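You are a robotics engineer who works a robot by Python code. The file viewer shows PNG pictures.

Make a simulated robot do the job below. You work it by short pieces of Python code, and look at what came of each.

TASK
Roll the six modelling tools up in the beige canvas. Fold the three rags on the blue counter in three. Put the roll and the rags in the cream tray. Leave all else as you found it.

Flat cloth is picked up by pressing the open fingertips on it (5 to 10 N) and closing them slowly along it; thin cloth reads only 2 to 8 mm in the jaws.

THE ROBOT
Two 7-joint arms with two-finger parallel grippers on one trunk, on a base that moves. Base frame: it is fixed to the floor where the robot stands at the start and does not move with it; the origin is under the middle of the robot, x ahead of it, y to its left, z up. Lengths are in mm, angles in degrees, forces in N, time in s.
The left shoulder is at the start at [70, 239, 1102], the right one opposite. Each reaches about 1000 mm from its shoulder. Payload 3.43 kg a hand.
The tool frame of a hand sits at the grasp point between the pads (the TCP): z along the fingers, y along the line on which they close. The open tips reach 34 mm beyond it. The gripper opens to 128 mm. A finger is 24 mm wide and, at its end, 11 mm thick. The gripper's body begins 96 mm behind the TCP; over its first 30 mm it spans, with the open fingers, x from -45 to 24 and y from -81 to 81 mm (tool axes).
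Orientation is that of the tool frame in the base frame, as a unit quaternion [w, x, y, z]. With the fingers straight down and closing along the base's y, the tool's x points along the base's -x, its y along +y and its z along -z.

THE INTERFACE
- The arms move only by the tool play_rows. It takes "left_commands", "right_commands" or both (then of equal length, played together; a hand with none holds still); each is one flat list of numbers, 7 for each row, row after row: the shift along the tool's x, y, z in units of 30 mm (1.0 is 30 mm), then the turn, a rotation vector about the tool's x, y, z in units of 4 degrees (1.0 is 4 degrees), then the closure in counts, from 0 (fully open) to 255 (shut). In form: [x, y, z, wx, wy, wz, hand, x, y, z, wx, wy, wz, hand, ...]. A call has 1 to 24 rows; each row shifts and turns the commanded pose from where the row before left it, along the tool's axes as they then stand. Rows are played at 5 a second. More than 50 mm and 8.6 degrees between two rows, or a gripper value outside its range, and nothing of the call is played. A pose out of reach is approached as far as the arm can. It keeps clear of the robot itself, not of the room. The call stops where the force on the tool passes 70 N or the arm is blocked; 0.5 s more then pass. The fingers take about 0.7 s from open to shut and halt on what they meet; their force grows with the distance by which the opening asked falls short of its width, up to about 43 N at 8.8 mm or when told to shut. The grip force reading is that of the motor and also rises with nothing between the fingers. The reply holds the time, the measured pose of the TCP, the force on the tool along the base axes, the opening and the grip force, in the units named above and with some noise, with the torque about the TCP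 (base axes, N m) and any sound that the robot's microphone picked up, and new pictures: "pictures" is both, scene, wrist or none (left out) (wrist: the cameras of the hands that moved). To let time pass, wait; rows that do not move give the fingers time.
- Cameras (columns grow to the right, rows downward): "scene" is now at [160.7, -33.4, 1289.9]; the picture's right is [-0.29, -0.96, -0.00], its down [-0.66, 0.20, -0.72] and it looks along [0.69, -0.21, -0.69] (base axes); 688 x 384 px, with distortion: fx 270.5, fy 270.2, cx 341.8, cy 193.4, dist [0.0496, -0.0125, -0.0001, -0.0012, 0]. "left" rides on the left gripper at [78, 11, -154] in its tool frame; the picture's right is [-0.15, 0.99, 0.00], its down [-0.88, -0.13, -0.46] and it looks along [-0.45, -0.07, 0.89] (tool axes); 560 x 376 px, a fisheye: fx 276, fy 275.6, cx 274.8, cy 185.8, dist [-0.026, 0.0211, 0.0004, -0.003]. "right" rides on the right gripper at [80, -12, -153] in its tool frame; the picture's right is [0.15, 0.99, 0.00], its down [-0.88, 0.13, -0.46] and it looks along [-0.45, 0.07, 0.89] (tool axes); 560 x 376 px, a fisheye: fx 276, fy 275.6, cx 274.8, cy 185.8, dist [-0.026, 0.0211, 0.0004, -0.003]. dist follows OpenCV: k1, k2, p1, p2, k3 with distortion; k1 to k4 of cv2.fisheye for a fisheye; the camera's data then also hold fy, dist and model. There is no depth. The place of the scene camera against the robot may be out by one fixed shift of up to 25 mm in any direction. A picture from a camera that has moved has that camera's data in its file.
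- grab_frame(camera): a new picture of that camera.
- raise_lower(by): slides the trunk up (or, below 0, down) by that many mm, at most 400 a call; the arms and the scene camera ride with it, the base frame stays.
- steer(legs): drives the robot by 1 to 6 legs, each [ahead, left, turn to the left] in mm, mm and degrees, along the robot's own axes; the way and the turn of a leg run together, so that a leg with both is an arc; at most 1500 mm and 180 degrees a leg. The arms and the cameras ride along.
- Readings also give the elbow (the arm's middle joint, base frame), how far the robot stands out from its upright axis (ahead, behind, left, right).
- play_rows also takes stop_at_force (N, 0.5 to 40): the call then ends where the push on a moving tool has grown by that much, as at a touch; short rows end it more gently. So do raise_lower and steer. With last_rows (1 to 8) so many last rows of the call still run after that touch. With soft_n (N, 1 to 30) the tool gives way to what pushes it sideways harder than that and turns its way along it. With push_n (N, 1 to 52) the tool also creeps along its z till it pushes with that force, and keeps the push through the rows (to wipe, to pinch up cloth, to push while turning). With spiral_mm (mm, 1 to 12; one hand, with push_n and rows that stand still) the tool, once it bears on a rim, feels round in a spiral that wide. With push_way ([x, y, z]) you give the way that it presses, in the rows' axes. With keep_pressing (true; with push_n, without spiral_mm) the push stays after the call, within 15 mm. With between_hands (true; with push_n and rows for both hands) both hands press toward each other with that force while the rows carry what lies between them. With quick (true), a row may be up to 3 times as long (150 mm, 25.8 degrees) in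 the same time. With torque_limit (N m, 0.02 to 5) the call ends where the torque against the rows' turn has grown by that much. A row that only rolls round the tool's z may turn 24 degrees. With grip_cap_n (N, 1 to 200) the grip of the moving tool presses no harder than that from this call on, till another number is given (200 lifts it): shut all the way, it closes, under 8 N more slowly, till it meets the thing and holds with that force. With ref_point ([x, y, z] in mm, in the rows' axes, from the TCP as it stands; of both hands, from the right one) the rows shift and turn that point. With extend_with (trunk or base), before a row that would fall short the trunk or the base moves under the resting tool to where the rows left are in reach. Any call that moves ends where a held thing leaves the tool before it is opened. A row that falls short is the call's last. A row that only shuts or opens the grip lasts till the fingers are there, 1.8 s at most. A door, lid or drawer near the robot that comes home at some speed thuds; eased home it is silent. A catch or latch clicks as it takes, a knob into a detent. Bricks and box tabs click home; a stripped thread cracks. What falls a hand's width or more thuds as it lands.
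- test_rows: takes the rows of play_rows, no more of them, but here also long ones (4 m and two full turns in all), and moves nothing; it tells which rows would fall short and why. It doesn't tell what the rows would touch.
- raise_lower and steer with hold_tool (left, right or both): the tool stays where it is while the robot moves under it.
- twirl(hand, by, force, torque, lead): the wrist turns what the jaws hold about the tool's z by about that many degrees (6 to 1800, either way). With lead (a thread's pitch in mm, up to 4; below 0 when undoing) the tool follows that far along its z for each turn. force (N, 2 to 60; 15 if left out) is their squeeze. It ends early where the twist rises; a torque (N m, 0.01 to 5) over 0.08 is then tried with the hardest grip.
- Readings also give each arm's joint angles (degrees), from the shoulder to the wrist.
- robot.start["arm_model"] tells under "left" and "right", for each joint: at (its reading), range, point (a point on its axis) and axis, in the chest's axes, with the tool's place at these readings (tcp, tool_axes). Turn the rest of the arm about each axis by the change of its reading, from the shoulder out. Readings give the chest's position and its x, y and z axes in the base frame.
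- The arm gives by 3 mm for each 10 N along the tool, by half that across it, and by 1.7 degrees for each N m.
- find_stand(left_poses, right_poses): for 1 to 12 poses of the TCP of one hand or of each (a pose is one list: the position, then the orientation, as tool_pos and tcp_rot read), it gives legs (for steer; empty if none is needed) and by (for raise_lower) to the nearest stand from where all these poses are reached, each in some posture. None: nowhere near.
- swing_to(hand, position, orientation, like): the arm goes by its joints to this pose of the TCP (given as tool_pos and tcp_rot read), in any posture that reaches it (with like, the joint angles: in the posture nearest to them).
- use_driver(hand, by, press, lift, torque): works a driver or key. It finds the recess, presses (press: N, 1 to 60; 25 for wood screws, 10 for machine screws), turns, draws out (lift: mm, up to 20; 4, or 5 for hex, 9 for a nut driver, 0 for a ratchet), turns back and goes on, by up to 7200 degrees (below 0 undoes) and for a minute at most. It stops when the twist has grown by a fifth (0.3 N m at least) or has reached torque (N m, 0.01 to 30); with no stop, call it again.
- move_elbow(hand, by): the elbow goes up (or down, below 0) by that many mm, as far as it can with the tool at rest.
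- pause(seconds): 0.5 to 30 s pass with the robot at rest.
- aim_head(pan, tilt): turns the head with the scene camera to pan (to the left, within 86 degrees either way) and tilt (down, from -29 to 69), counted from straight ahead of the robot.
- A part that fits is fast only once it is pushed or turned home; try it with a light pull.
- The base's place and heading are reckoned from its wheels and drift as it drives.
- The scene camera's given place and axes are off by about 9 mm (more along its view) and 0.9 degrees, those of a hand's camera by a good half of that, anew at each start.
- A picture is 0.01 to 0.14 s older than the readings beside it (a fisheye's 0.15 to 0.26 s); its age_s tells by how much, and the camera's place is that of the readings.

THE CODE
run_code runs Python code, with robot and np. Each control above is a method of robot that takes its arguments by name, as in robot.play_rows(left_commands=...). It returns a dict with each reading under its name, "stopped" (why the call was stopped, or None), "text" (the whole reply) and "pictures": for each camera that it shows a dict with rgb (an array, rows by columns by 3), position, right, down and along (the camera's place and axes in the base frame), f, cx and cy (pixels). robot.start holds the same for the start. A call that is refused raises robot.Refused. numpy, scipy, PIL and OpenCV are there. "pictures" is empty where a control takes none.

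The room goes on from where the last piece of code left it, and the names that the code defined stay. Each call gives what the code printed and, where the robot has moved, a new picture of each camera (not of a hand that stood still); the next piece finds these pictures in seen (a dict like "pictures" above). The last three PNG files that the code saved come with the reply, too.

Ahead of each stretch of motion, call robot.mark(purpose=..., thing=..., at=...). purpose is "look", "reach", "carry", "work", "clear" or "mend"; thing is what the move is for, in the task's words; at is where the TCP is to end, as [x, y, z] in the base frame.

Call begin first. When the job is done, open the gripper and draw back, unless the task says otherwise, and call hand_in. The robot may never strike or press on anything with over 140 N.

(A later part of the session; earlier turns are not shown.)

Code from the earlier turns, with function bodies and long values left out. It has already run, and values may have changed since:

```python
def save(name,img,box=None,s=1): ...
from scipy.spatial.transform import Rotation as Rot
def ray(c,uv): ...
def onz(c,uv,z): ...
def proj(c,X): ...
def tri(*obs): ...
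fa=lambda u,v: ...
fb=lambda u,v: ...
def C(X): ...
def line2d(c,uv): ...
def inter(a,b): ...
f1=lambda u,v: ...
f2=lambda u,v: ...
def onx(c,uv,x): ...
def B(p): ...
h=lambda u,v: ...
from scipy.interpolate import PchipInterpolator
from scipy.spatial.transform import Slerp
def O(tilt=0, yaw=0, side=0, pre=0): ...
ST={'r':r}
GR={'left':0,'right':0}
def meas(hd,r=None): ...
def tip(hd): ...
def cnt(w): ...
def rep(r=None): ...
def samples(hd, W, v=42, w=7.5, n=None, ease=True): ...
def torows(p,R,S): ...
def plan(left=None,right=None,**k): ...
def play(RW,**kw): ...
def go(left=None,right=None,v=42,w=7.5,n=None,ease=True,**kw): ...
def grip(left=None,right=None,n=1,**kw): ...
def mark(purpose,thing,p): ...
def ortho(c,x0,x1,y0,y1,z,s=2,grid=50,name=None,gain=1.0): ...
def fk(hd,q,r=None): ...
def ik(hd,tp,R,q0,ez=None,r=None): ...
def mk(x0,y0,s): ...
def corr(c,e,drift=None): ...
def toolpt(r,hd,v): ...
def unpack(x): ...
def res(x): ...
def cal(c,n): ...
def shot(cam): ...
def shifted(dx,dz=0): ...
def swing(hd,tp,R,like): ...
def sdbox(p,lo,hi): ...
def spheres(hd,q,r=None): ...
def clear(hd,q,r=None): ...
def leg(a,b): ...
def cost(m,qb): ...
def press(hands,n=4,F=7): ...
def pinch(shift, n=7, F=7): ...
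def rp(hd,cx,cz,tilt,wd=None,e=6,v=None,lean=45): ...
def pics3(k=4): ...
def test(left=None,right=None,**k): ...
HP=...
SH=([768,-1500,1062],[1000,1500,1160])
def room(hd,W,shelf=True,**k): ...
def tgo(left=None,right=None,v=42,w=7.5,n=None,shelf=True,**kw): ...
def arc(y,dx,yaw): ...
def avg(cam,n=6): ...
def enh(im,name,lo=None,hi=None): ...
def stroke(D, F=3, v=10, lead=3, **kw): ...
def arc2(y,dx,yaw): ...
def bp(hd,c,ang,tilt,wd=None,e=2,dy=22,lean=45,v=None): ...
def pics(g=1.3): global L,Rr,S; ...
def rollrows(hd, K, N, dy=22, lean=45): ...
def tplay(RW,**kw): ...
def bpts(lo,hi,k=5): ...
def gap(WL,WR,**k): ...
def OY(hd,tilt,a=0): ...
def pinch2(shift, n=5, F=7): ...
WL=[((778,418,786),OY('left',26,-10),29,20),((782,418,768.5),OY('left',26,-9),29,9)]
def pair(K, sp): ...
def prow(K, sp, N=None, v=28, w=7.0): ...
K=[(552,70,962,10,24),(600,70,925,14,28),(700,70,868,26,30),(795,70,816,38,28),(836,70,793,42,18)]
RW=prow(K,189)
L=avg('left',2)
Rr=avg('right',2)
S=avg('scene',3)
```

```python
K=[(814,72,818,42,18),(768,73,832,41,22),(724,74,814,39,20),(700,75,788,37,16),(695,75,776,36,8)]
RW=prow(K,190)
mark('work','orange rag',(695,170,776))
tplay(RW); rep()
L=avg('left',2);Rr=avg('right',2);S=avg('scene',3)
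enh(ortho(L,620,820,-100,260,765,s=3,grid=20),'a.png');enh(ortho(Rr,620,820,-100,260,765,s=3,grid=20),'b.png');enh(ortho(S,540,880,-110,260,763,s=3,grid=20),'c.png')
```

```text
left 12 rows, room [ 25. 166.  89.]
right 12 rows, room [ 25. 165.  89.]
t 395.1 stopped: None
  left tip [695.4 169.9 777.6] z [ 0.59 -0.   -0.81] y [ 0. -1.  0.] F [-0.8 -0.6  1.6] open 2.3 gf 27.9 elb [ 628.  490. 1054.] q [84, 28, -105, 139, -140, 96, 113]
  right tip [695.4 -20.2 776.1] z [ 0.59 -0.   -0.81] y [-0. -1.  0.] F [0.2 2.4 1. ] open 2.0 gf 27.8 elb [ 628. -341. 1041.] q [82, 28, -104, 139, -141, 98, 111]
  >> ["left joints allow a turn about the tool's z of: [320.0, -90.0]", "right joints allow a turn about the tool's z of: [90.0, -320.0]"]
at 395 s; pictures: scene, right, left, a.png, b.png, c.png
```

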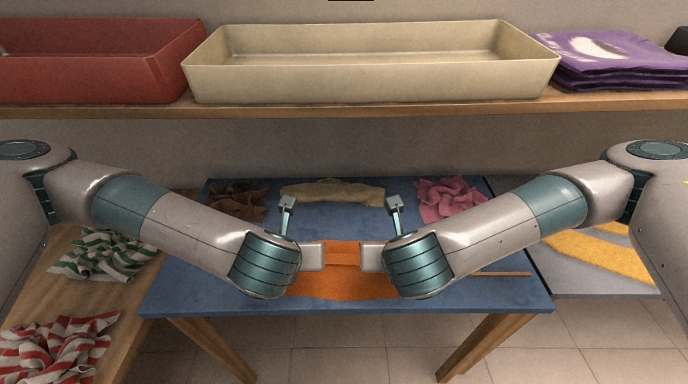

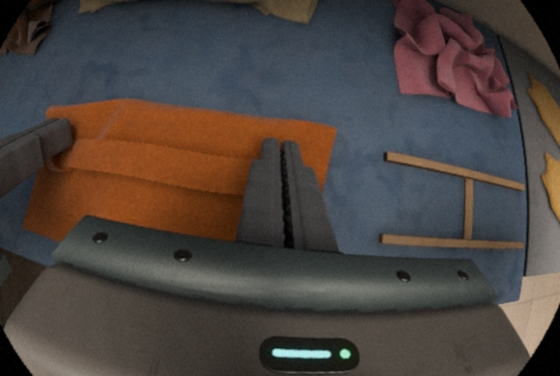

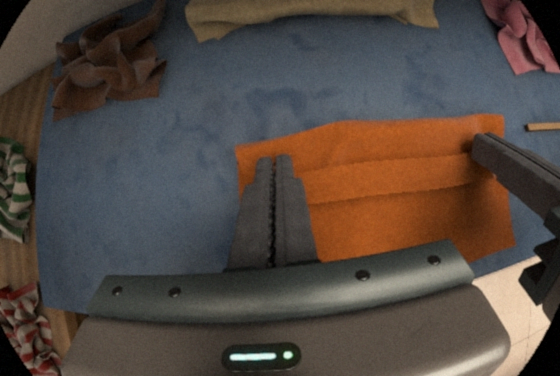

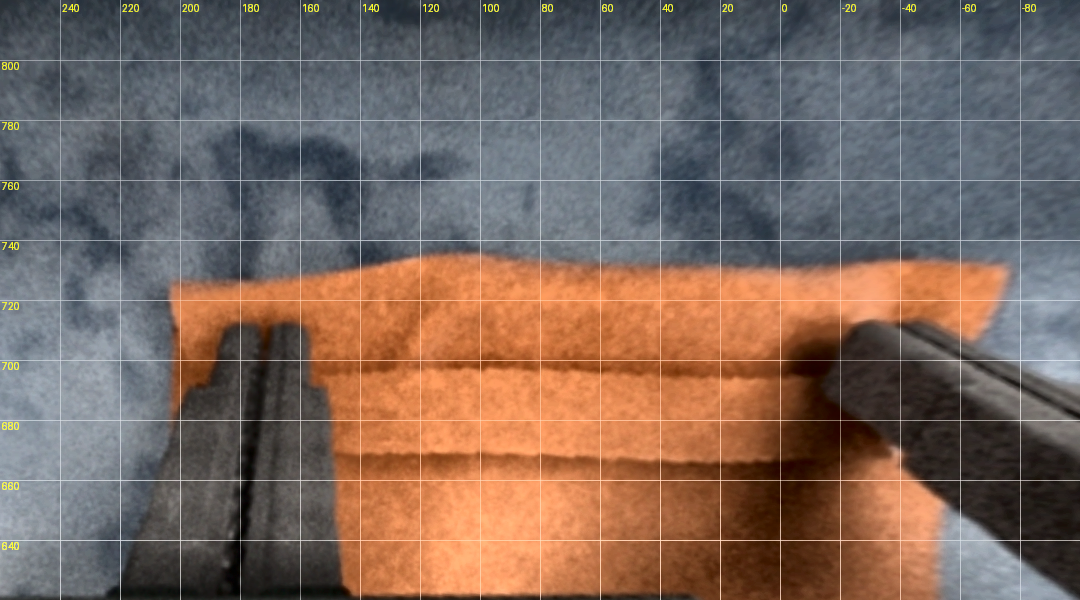

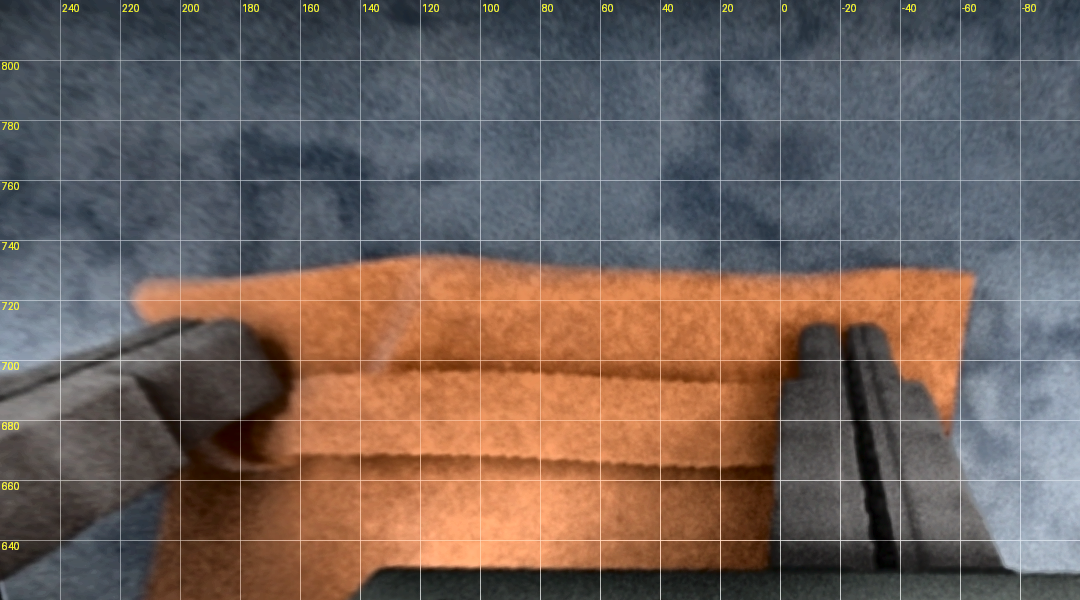

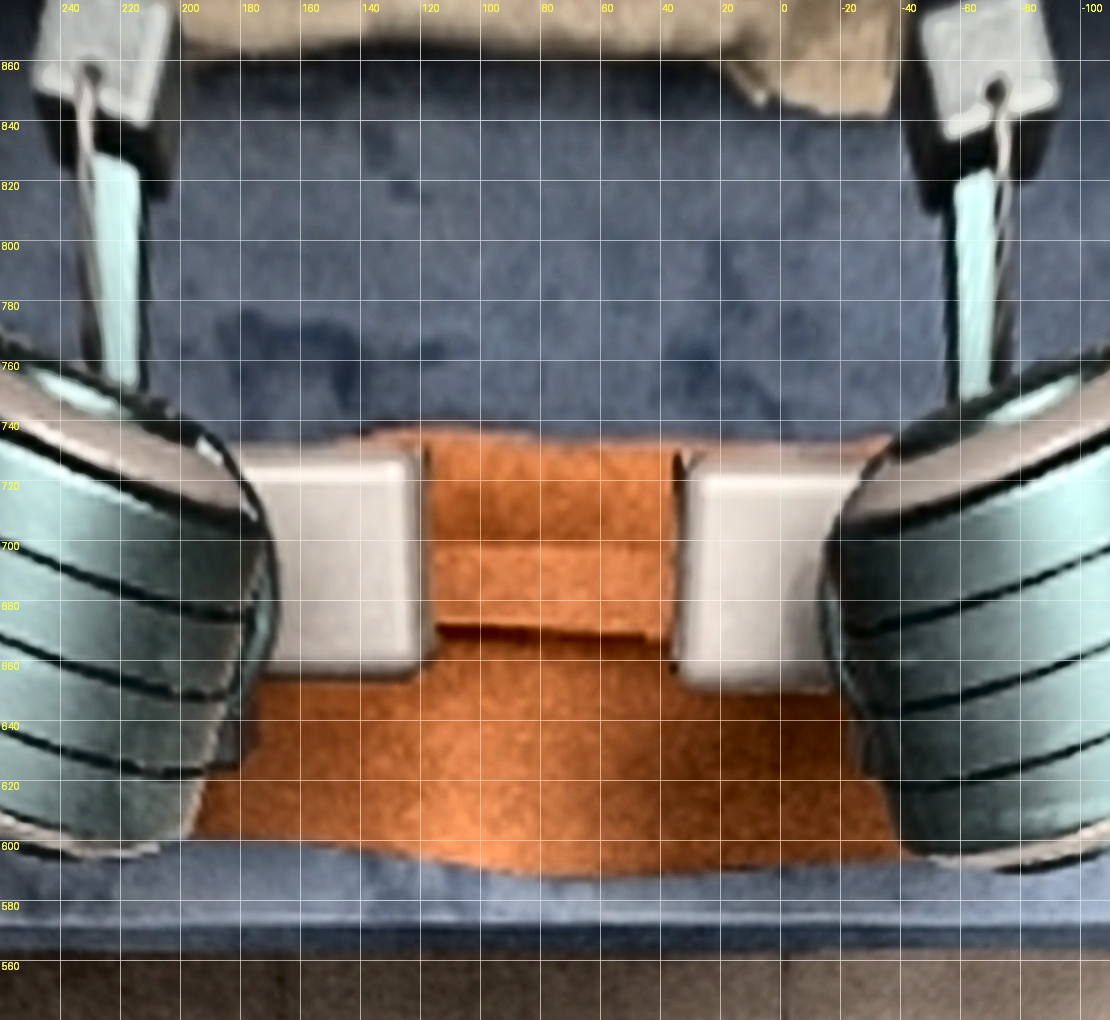

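```python
K=[(722,75,812,37,20),(780,75,828,40,22),(812,75,816,41,16),(785,75,800,42,14),(758,75,784,42,12),(747,75,775,42,7)]
RW=prow(K,190)
mark('mend','orange rag',(747,170,775))
tplay(RW); rep()
def look(x0=620,x1=820,y0=-100,y1=260,z=764,sx=(560,880)):
    global L,Rr,S
    L=avg('left',2);Rr=avg('right',2);S=avg('scene',3)
    enh(ortho(L,x0,x1,y0,y1,z,s=3,grid=20),'a.png');enh(ortho(Rr,x0,x1,y0,y1,z,s=3,grid=20),'b.png');enh(ortho(S,sx[0],sx[1],y0,y1,z,s=3,grid=20),'c.png')
look()
```

```text
left 15 rows, room [ 25. 184.  67.]
right 15 rows, room [ 25. 184.  67.]
t 398.5 stopped: None
  left tip [747.8 169.1 776.4] z [ 0.67  0.   -0.74] y [-0. -1. -0.] F [ 0.5 -0.2  5.4] open 2.3 gf 28.2 elb [ 627.  493. 1049.] q [84, 29, -107, 133, -148, 93, 109]
  right tip [747.2 -20.4 774.9] z [ 0.67 -0.   -0.74] y [ 0. -1.  0.] F [0.3 2.5 1. ] open 2.0 gf 27.6 elb [ 625. -347. 1039.] q [82, 29, -105, 133, -148, 94, 108]
  >> ["left joints allow a turn about the tool's z of: [320.0, -100.0]", "right joints allow a turn about the tool's z of: [100.0, -320.0]"]
at 399 s; pictures: scene, right, left, a.png, b.png, c.png
```

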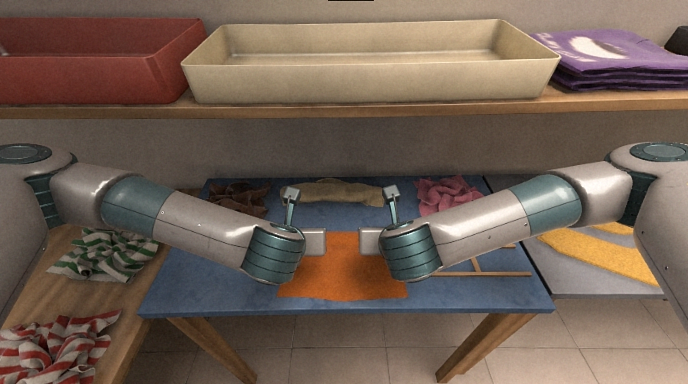

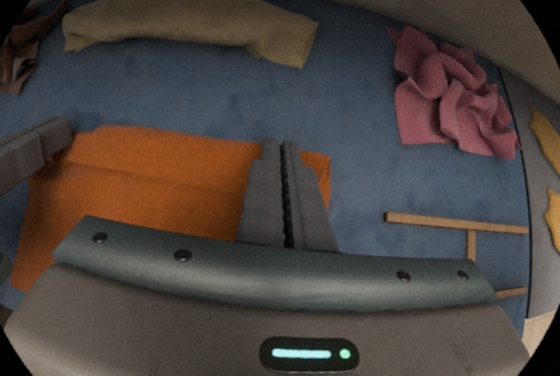

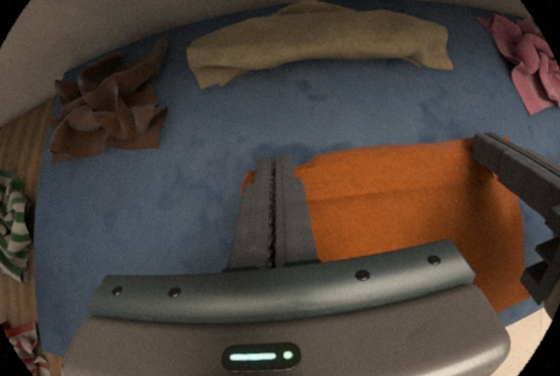

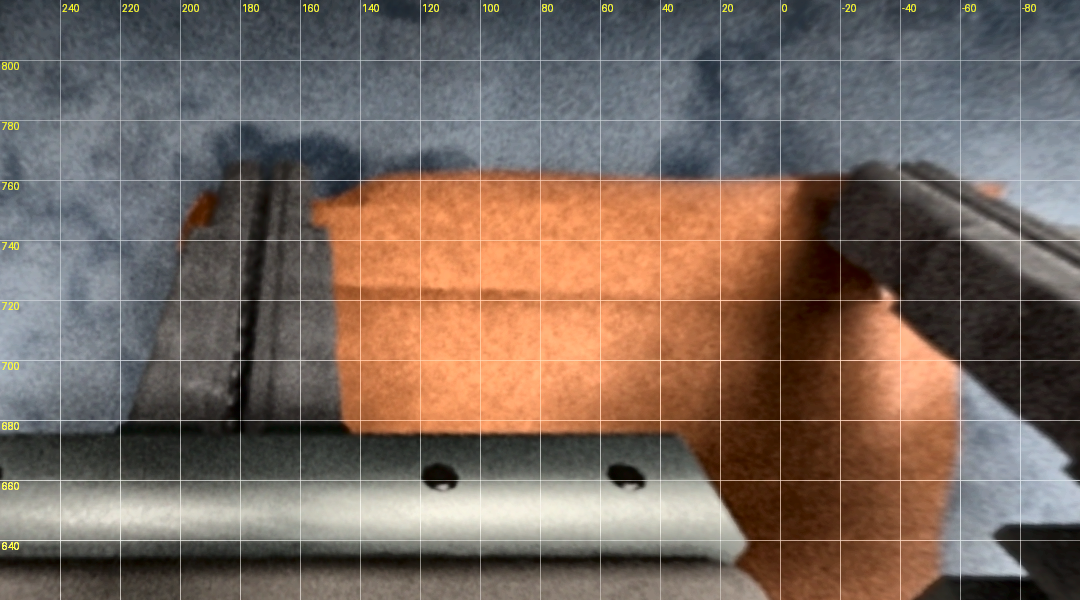

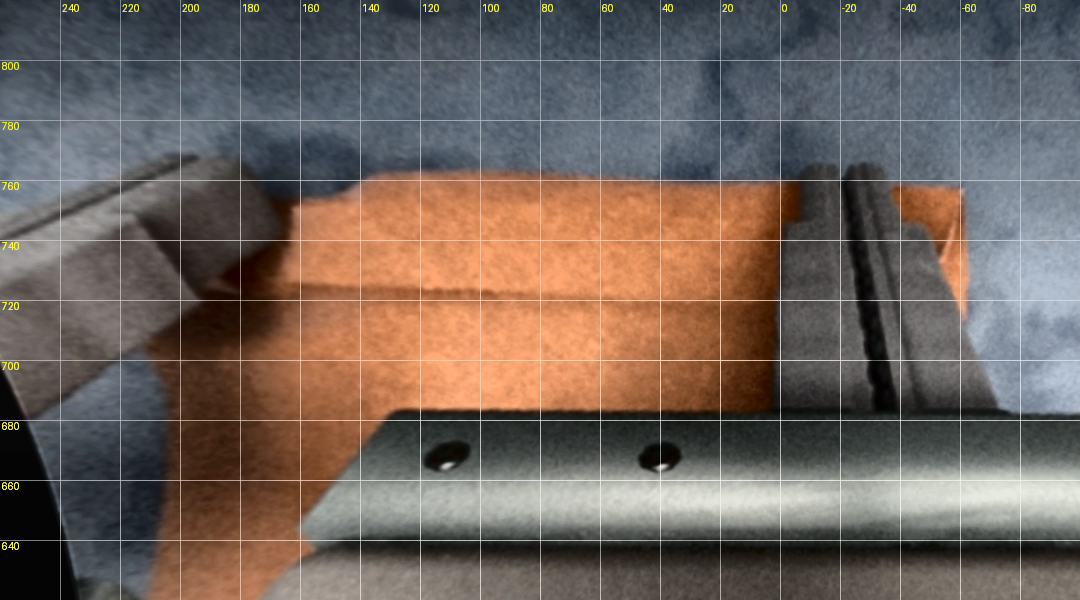

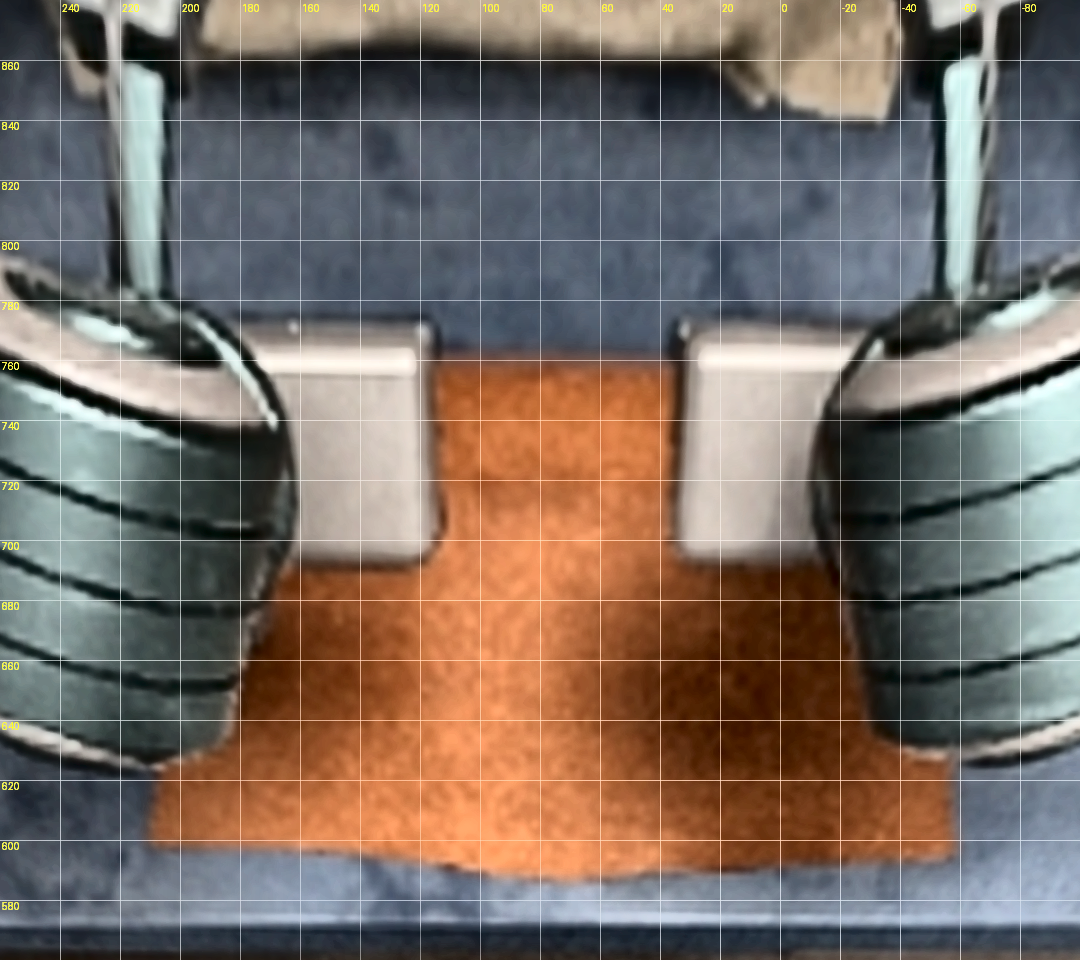

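```python
mark('work','orange rag',(747,182,775))
go([((747,182,775),None,27,4)],[((747,-33,774),None,28,4)],ease=False); grip(left=27,right=28); rep()
look(680,800,z=767)
```

```text
t 400.1 stopped: None
  left tip [746.3 182.8 772.7] z [ 0.67 -0.   -0.74] y [-0. -1. -0.] F [-0.3  0.8 -0.1] open 27.3 gf 0.1 elb [ 621.  507. 1052.] q [84, 31, -108, 134, -149, 92, 109]
  right tip [746.8 -32.2 774.1] z [ 0.67 -0.   -0.75] y [ 0. -1.  0.] F [0.4 1.7 0.6] open 28.1 gf 0.7 elb [ 619. -360. 1040.] q [82, 31, -105, 134, -149, 93, 107]
  >> ["left joints allow a turn about the tool's z of: [320.0, -100.0]", "right joints allow a turn about the tool's z of: [100.0, -320.0]"]
at 400 s; pictures: scene, right, left, a.png, b.png, c.png
```

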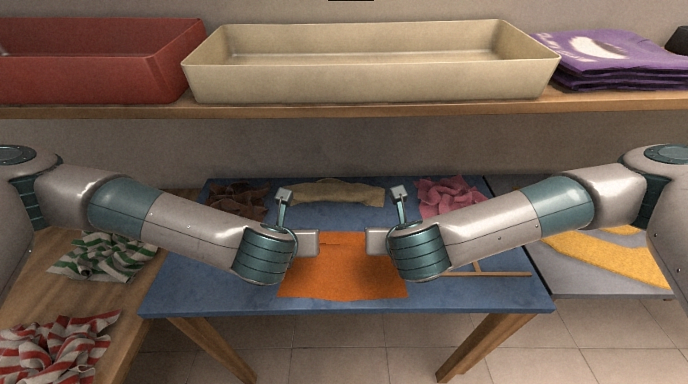

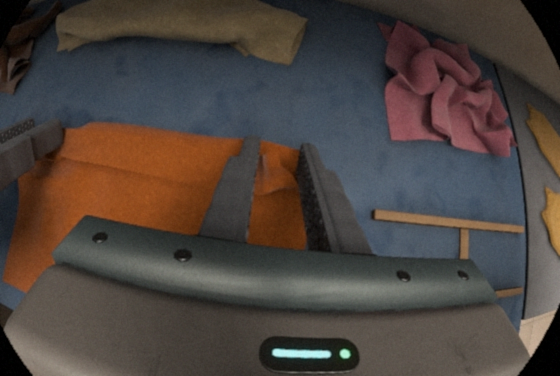

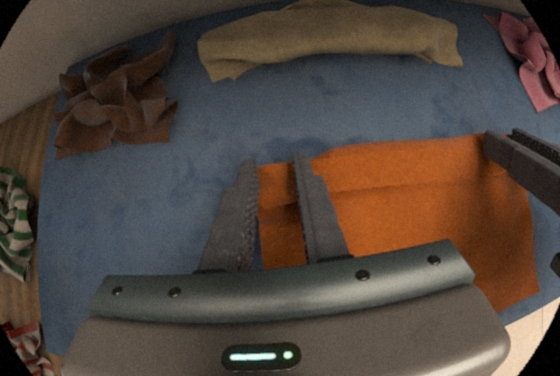

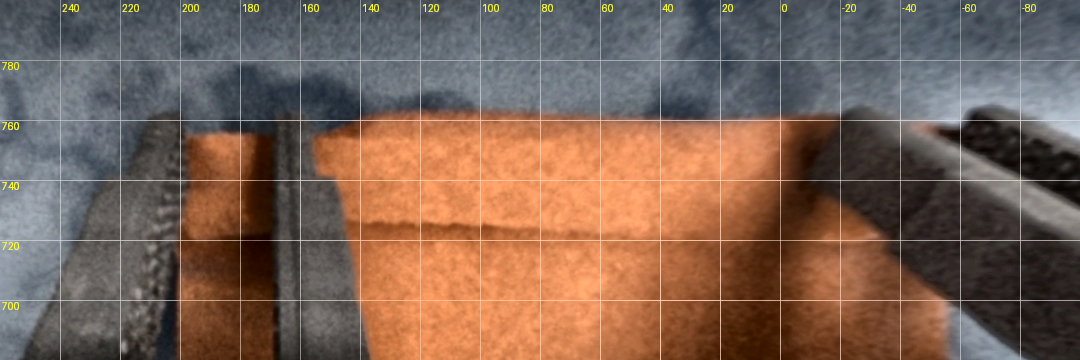

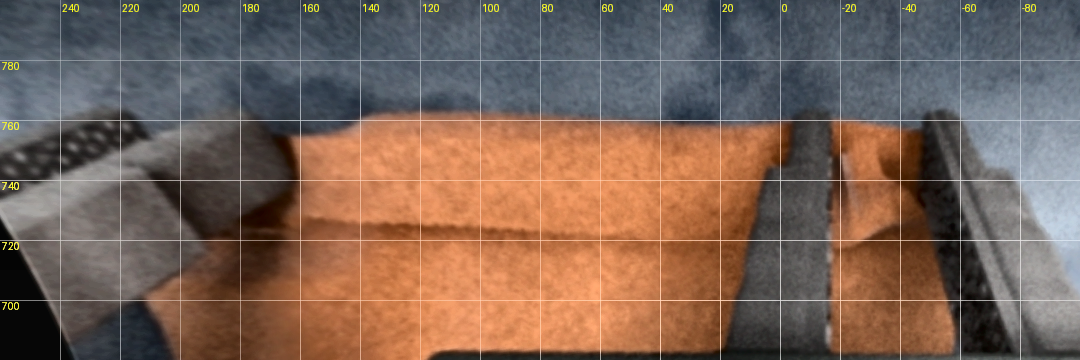

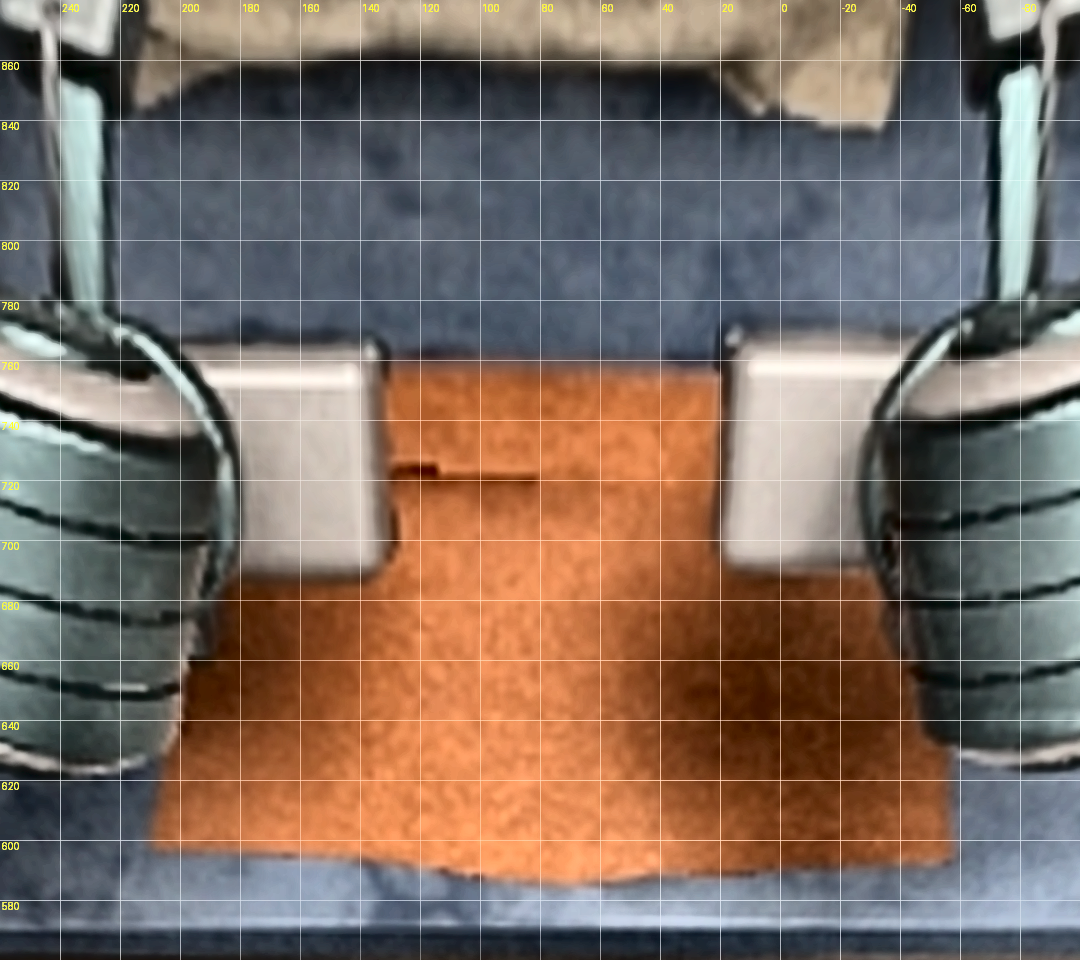

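```python
import copy
def rr(dz=0,dx=0):
    r=dict(ST['r']); r['chest position']=list(np.array(r['chest position'],float)+B(np.array([dx,0,dz]))-B(np.zeros(3))); return r
ql=np.array([60,45,-80,130,-140,40,-10])
for dz in (0,120,220):
    r=rr(dz)
    for nm,p,R in (('scoop46',(570,185,765),O(46,90,pre=-45)),('scoop35',(570,185,765),O(35,90,pre=-45)),('scoop46l30',(570,185,765),O(46,90,pre=-30)),('scoop60l45',(570,185,765),O(60,90,pre=-45)),('y45',(605,185,770),O(45,180)),('y60',(605,185,770),O(60,180)),('y75',(605,185,772),O(75,180))):
        for ez in (900,):
            print(dz,nm,*ik('left',p,R,ql if 'sc' in nm else np.array([60,35,-80,130,-150,95,90]),ez+dz*.5,r))
```

```text
0 scoop46 [  12.   65.  -52.  144. -156.   31.  -31.] 20.3 [302. 691. 901.] [448. 387. 881.]
0 scoop35 [  18.   63.  -49.  144. -135.   40.  -35.] 16.7 [324. 686. 901.] [476. 384. 910.]
0 scoop46l30 [  12.   56.  -51.  144. -164.   47.  -28.] 66.6 [312. 657. 850.] [452. 350. 875.]
0 scoop60l45 [ -10.   57.  -34.  144. -164.   26.  -46.] 11.3 [223. 663. 848.] [412. 382. 850.]
0 y45 [  77.   18. -115.  144. -153.  115.  126.] 48.2 [642. 419. 992.] [448. 147. 941.]
0 y60 [  94.  -11. -147.  144. -146.  115.  172.] 43.6 [ 658.  216. 1099.] [399. 144. 894.]
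0 y75 [  97.  -13. -147.  144. -145.  115.  172.] 86.5 [ 653.  201. 1127.] [406. 139. 904.]
120 scoop46 [  -1.   57.  -50.  132. -163.   24.  -39.] 0.0 [257. 658. 962.] [433. 376. 898.]
120 scoop35 [   3.   56.  -48.  133. -143.   33.  -45.] 0.0 [276. 657. 962.] [460. 376. 921.]
120 scoop46l30 [ -18.   34.  -26.  140. -164.   53.  -58.] 1.8 [155. 544. 866.] [402. 322. 927.]
120 scoop60l45 [ -15.   49.  -37.  128. -164.   14.  -58.] 0.4 [189. 627. 929.] [405. 376. 860.]
120 y45 [  80.    8. -144.  139. -164.  106.  150.] 5.1 [ 656.  352. 1121.] [414. 179. 962.]
120 y60 [  77.    1. -147.  134. -164.  115.  155.] 39.6 [ 652.  304. 1099.] [399. 157. 929.]
120 y75 [  77.   -1. -147.  128. -164.  115.  155.] 99.5 [ 650.  288. 1097.] [418. 136. 904.]
220 scoop46 [  -7.   48.  -46.  116. -146.   14.  -65.] 0.0 [ 226.  617. 1014.] [433. 376. 898.]
220 scoop35 [  -4.   48.  -44.  117. -132.   26.  -67.] 0.0 [ 240.  616. 1013.] [460. 376. 921.]
220 scoop46l30 [ -21.   31.  -28.  124. -164.   37.  -65.] 0.6 [132. 522. 959.] [402. 321. 927.]
220 scoop60l45 [ -12.   45.  -44.  111. -164.    1.  -62.] 0.1 [ 195.  601. 1002.] [405. 376. 860.]
220 y45 [  72.    5. -147.  124. -164.   99.  151.] 26.8 [ 639.  331. 1163.] [422. 157. 972.]
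220 y60 [  66.   -1. -147.  119. -164.  114.  154.] 60.8 [ 619.  290. 1119.] [388. 122. 937.]
220 y75 [  64.   -3. -147.  111. -164.  115.  154.] 105.9 [ 611.  273. 1107.] [403. 100. 904.]
at 400 s; pictures: none, as the robot has not moved
```

```python
mark('mend','orange rag',(612,190,790))
ST['r']=robot.raise_lower(by=100); rep()
WL=[((680,186,850),OY('left',30),28),((613,190,800),OY('left',22),28),((612,190,782),OY('left',22),28,12)]
WR=[((680,-34,850),OY('right',30),28),((610,-36,800),OY('right',22),28),((609,-36,782),OY('right',22),28,12)]
tgo(WL,WR); rep()
look(560,760,z=763,sx=(540,800))
```

```text
t 402.1 stopped: None
  left tip [746.3 183.  871.9] z [ 0.67  0.   -0.74] y [-0. -1. -0.] F [-1.2  2.7 -1.1] open 26.9 gf 0.0 elb [ 621.  507. 1151.] q [84, 31, -108, 134, -148, 92, 109]
  right tip [747.2 -32.6 873.2] z [ 0.67 -0.   -0.75] y [ 0. -1.  0.] F [0.3 0.6 0.3] open 28.1 gf 0.2 elb [ 620. -360. 1140.] q [82, 31, -105, 134, -148, 93, 107]
t 404.1 stopped: None
  left tip [612.3 189.9 782.2] z [ 0.38 -0.   -0.93] y [-0. -1. -0.] F [-0.9  1.2  0.3] open 26.9 gf 0.1 elb [ 609.  506. 1094.] q [76, 31, -110, 140, -140, 91, 114]
  right tip [609.1 -36.1 781.8] z [ 0.38  0.   -0.93] y [ 0. -1.  0.] F [-0.1  0.4  1.2] open 28.1 gf 0.0 elb [ 607. -355. 1079.] q [73, 30, -108, 140, -140, 94, 113]
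  >> ["left joints allow a turn about the tool's z of: [320.0, -90.0]", "right joints allow a turn about the tool's z of: [90.0, -320.0]"]
at 404 s; pictures: scene, right, left, a.png, b.png, c.png
```

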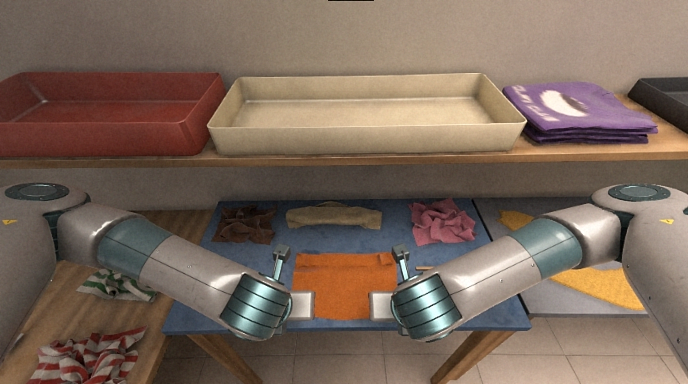

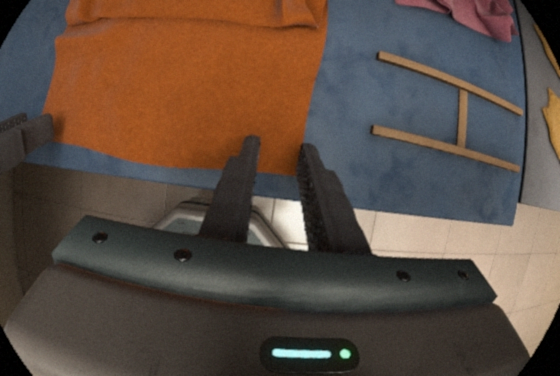

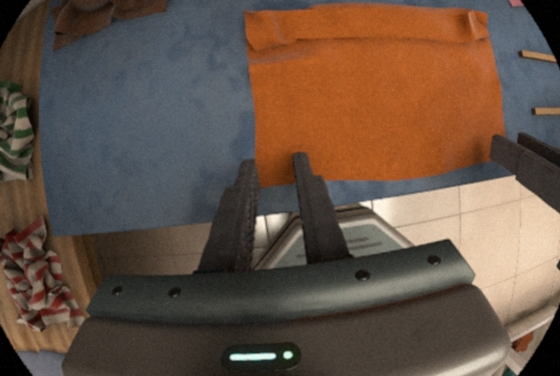

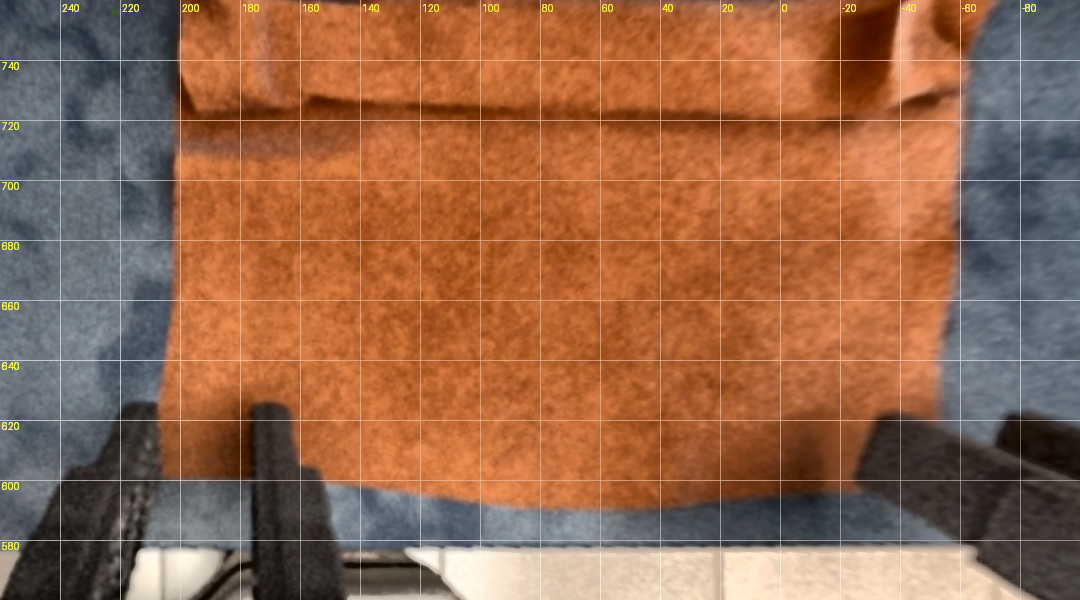

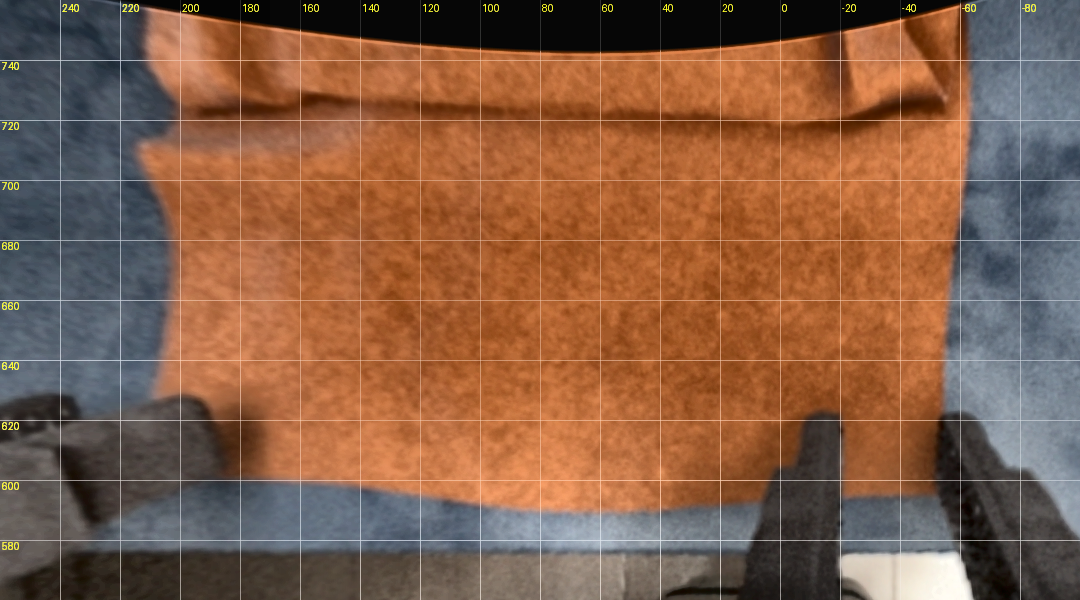

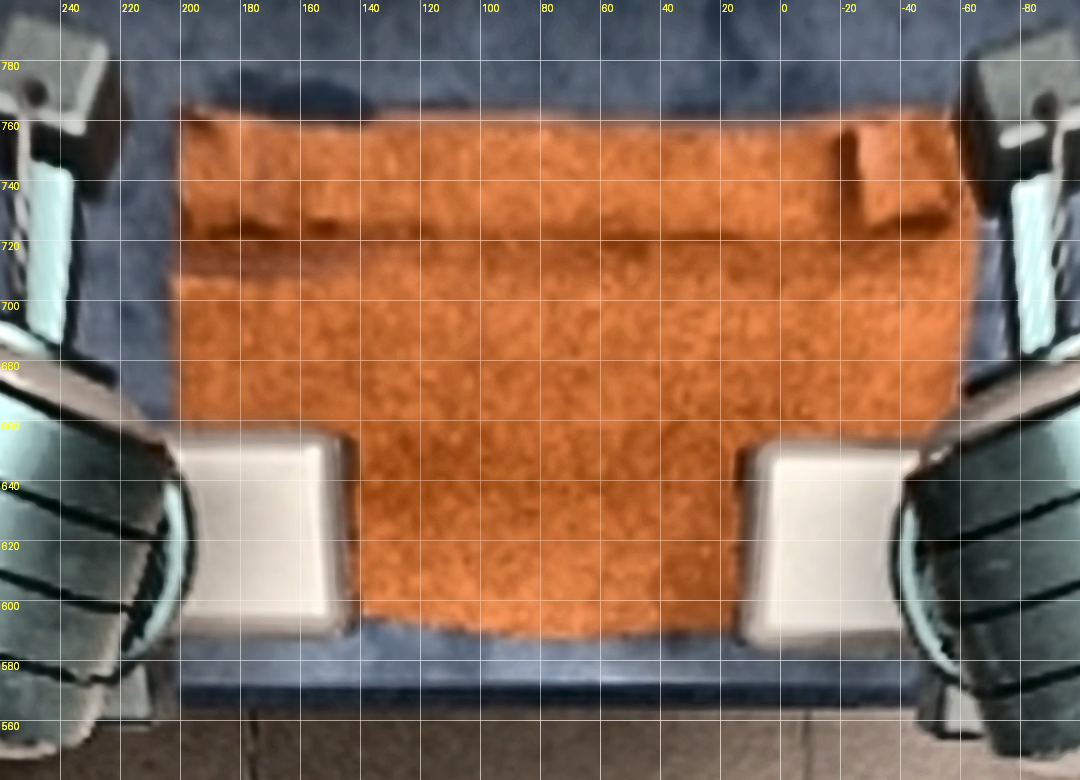

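```python
mark('mend','orange rag',(615,177,766))
go([((615,190,767.5),None,28,9)],[((610,-34,767.5),None,28,9)])
press(['left','right'],n=3,F=7); pinch2({'left':(0,-13,0),'right':(0,13,0)}); rep()
```

```text
t 408.0 stopped: None
  left tip [616.6 177.6 766.1] z [ 0.38  0.   -0.92] y [-0. -1. -0.] F [-1.   4.7  7.6] open 2.3 gf 27.3 elb [ 610.  494. 1078.] q [74, 29, -110, 137, -141, 91, 113]
  right tip [611.5 -21.5 765.9] z [ 0.38 -0.   -0.93] y [ 0. -1.  0.] F [ 0.7 -1.3  6.4] open 4.7 gf 26.1 elb [ 609. -340. 1063.] q [71, 28, -108, 137, -141, 94, 113]
  >> ["left joints allow a turn about the tool's z of: [320.0, -100.0]", "right joints allow a turn about the tool's z of: [90.0, -320.0]"]
at 408 s; pictures: scene, right, left
```

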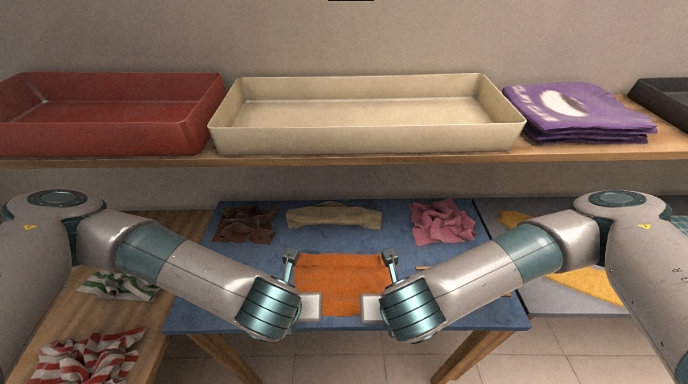

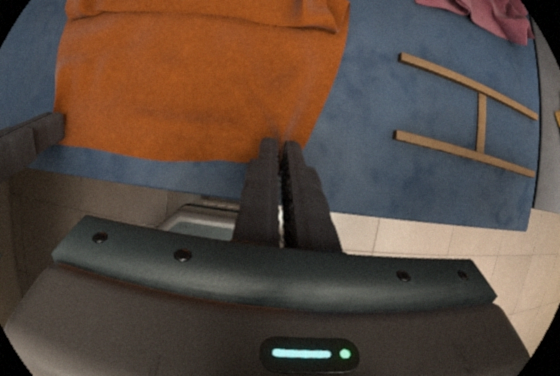

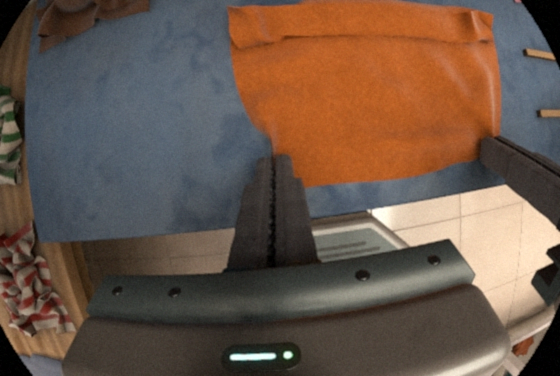

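```python
K=[(612,76,810,20,20,199),(590,62,930,12,38),(556,44,1030,10,34),(550,42,1000,10,20),(552,42,962,10,20),(600,42,920,14,28),(690,42,858,24,28),(750,42,806,28,22)]
RW=prow(K,199)
mark('mend','orange rag',(750,141,806))
tplay(RW); rep()
look(600,820,y0=-130,y1=230,z=763,sx=(500,820))
```

```text
left 23 rows, room [ 33. 198. 121.]
right 23 rows, room [ 33. 198. 123.]
Traceback (most recent call last):
  File "code109", line 4, in <module>
    tplay(RW); rep()
    ~~~~~^^^^
  File "code87", line 15, in tplay
    assert 'every row is in reach' in t['text'],t['text'][:500]
           ^^^^^^^^^^^^^^^^^^^^^^^^^^^^^^^^^^^^
AssertionError: right hand would fall short: row 8, 9, 10, 11 (row 8: joint 4 at its end (1 is at the shoulder); short by 31.0 mm and 0.0 degrees; another posture of the arm reaches the last pose; with extend_with the robot looks for a place from which the rows are in reach)
at 408 s; pictures: scene
```

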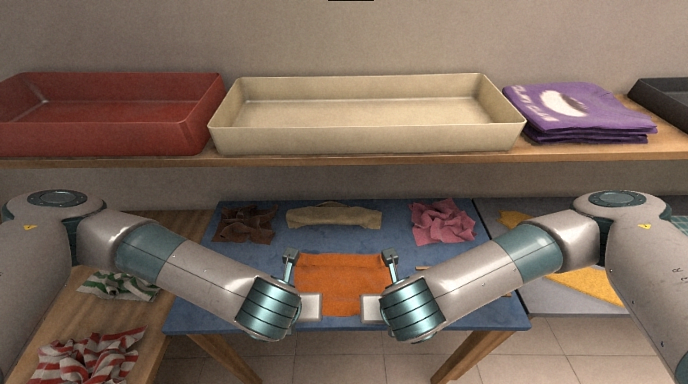

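```python
K=[(612,76,810,18,20,199),(592,62,930,5,38),(558,44,1030,-2,34),(552,42,1000,-2,20),(553,42,962,-2,20),(600,42,920,7,28),(690,42,858,21,28),(750,42,806,28,22)]
RW=prow(K,199)
mark('mend','orange rag',(750,141,806))
tplay(RW); rep()
look(600,820,y0=-130,y1=230,z=763,sx=(500,820))
```

```text
left 23 rows, room [ 33. 198. 122.]
right 23 rows, room [ 33. 198. 123.]
t 413.1 stopped: None
  left tip [750.3 140.4 802.8] z [ 0.46  0.   -0.89] y [ 0. -1.  0.] F [-0.8  0.7 -0.3] open 2.3 gf 27.6 elb [ 634.  468. 1127.] q [81, 25, -106, 120, -135, 83, 103]
  right tip [750.6 -57.7 803.8] z [ 0.47  0.   -0.88] y [-0. -1. -0.] F [0.  0.6 0.8] open 5.1 gf 26.4 elb [ 595. -389. 1104.] q [76, 36, -100, 124, -139, 83, 95]
  >> ["left joints allow a turn about the tool's z of: [310.0, -110.0]", "right joints allow a turn about the tool's z of: [120.0, -300.0]"]
at 413 s; pictures: scene, right, left, a.png, b.png, c.png
```

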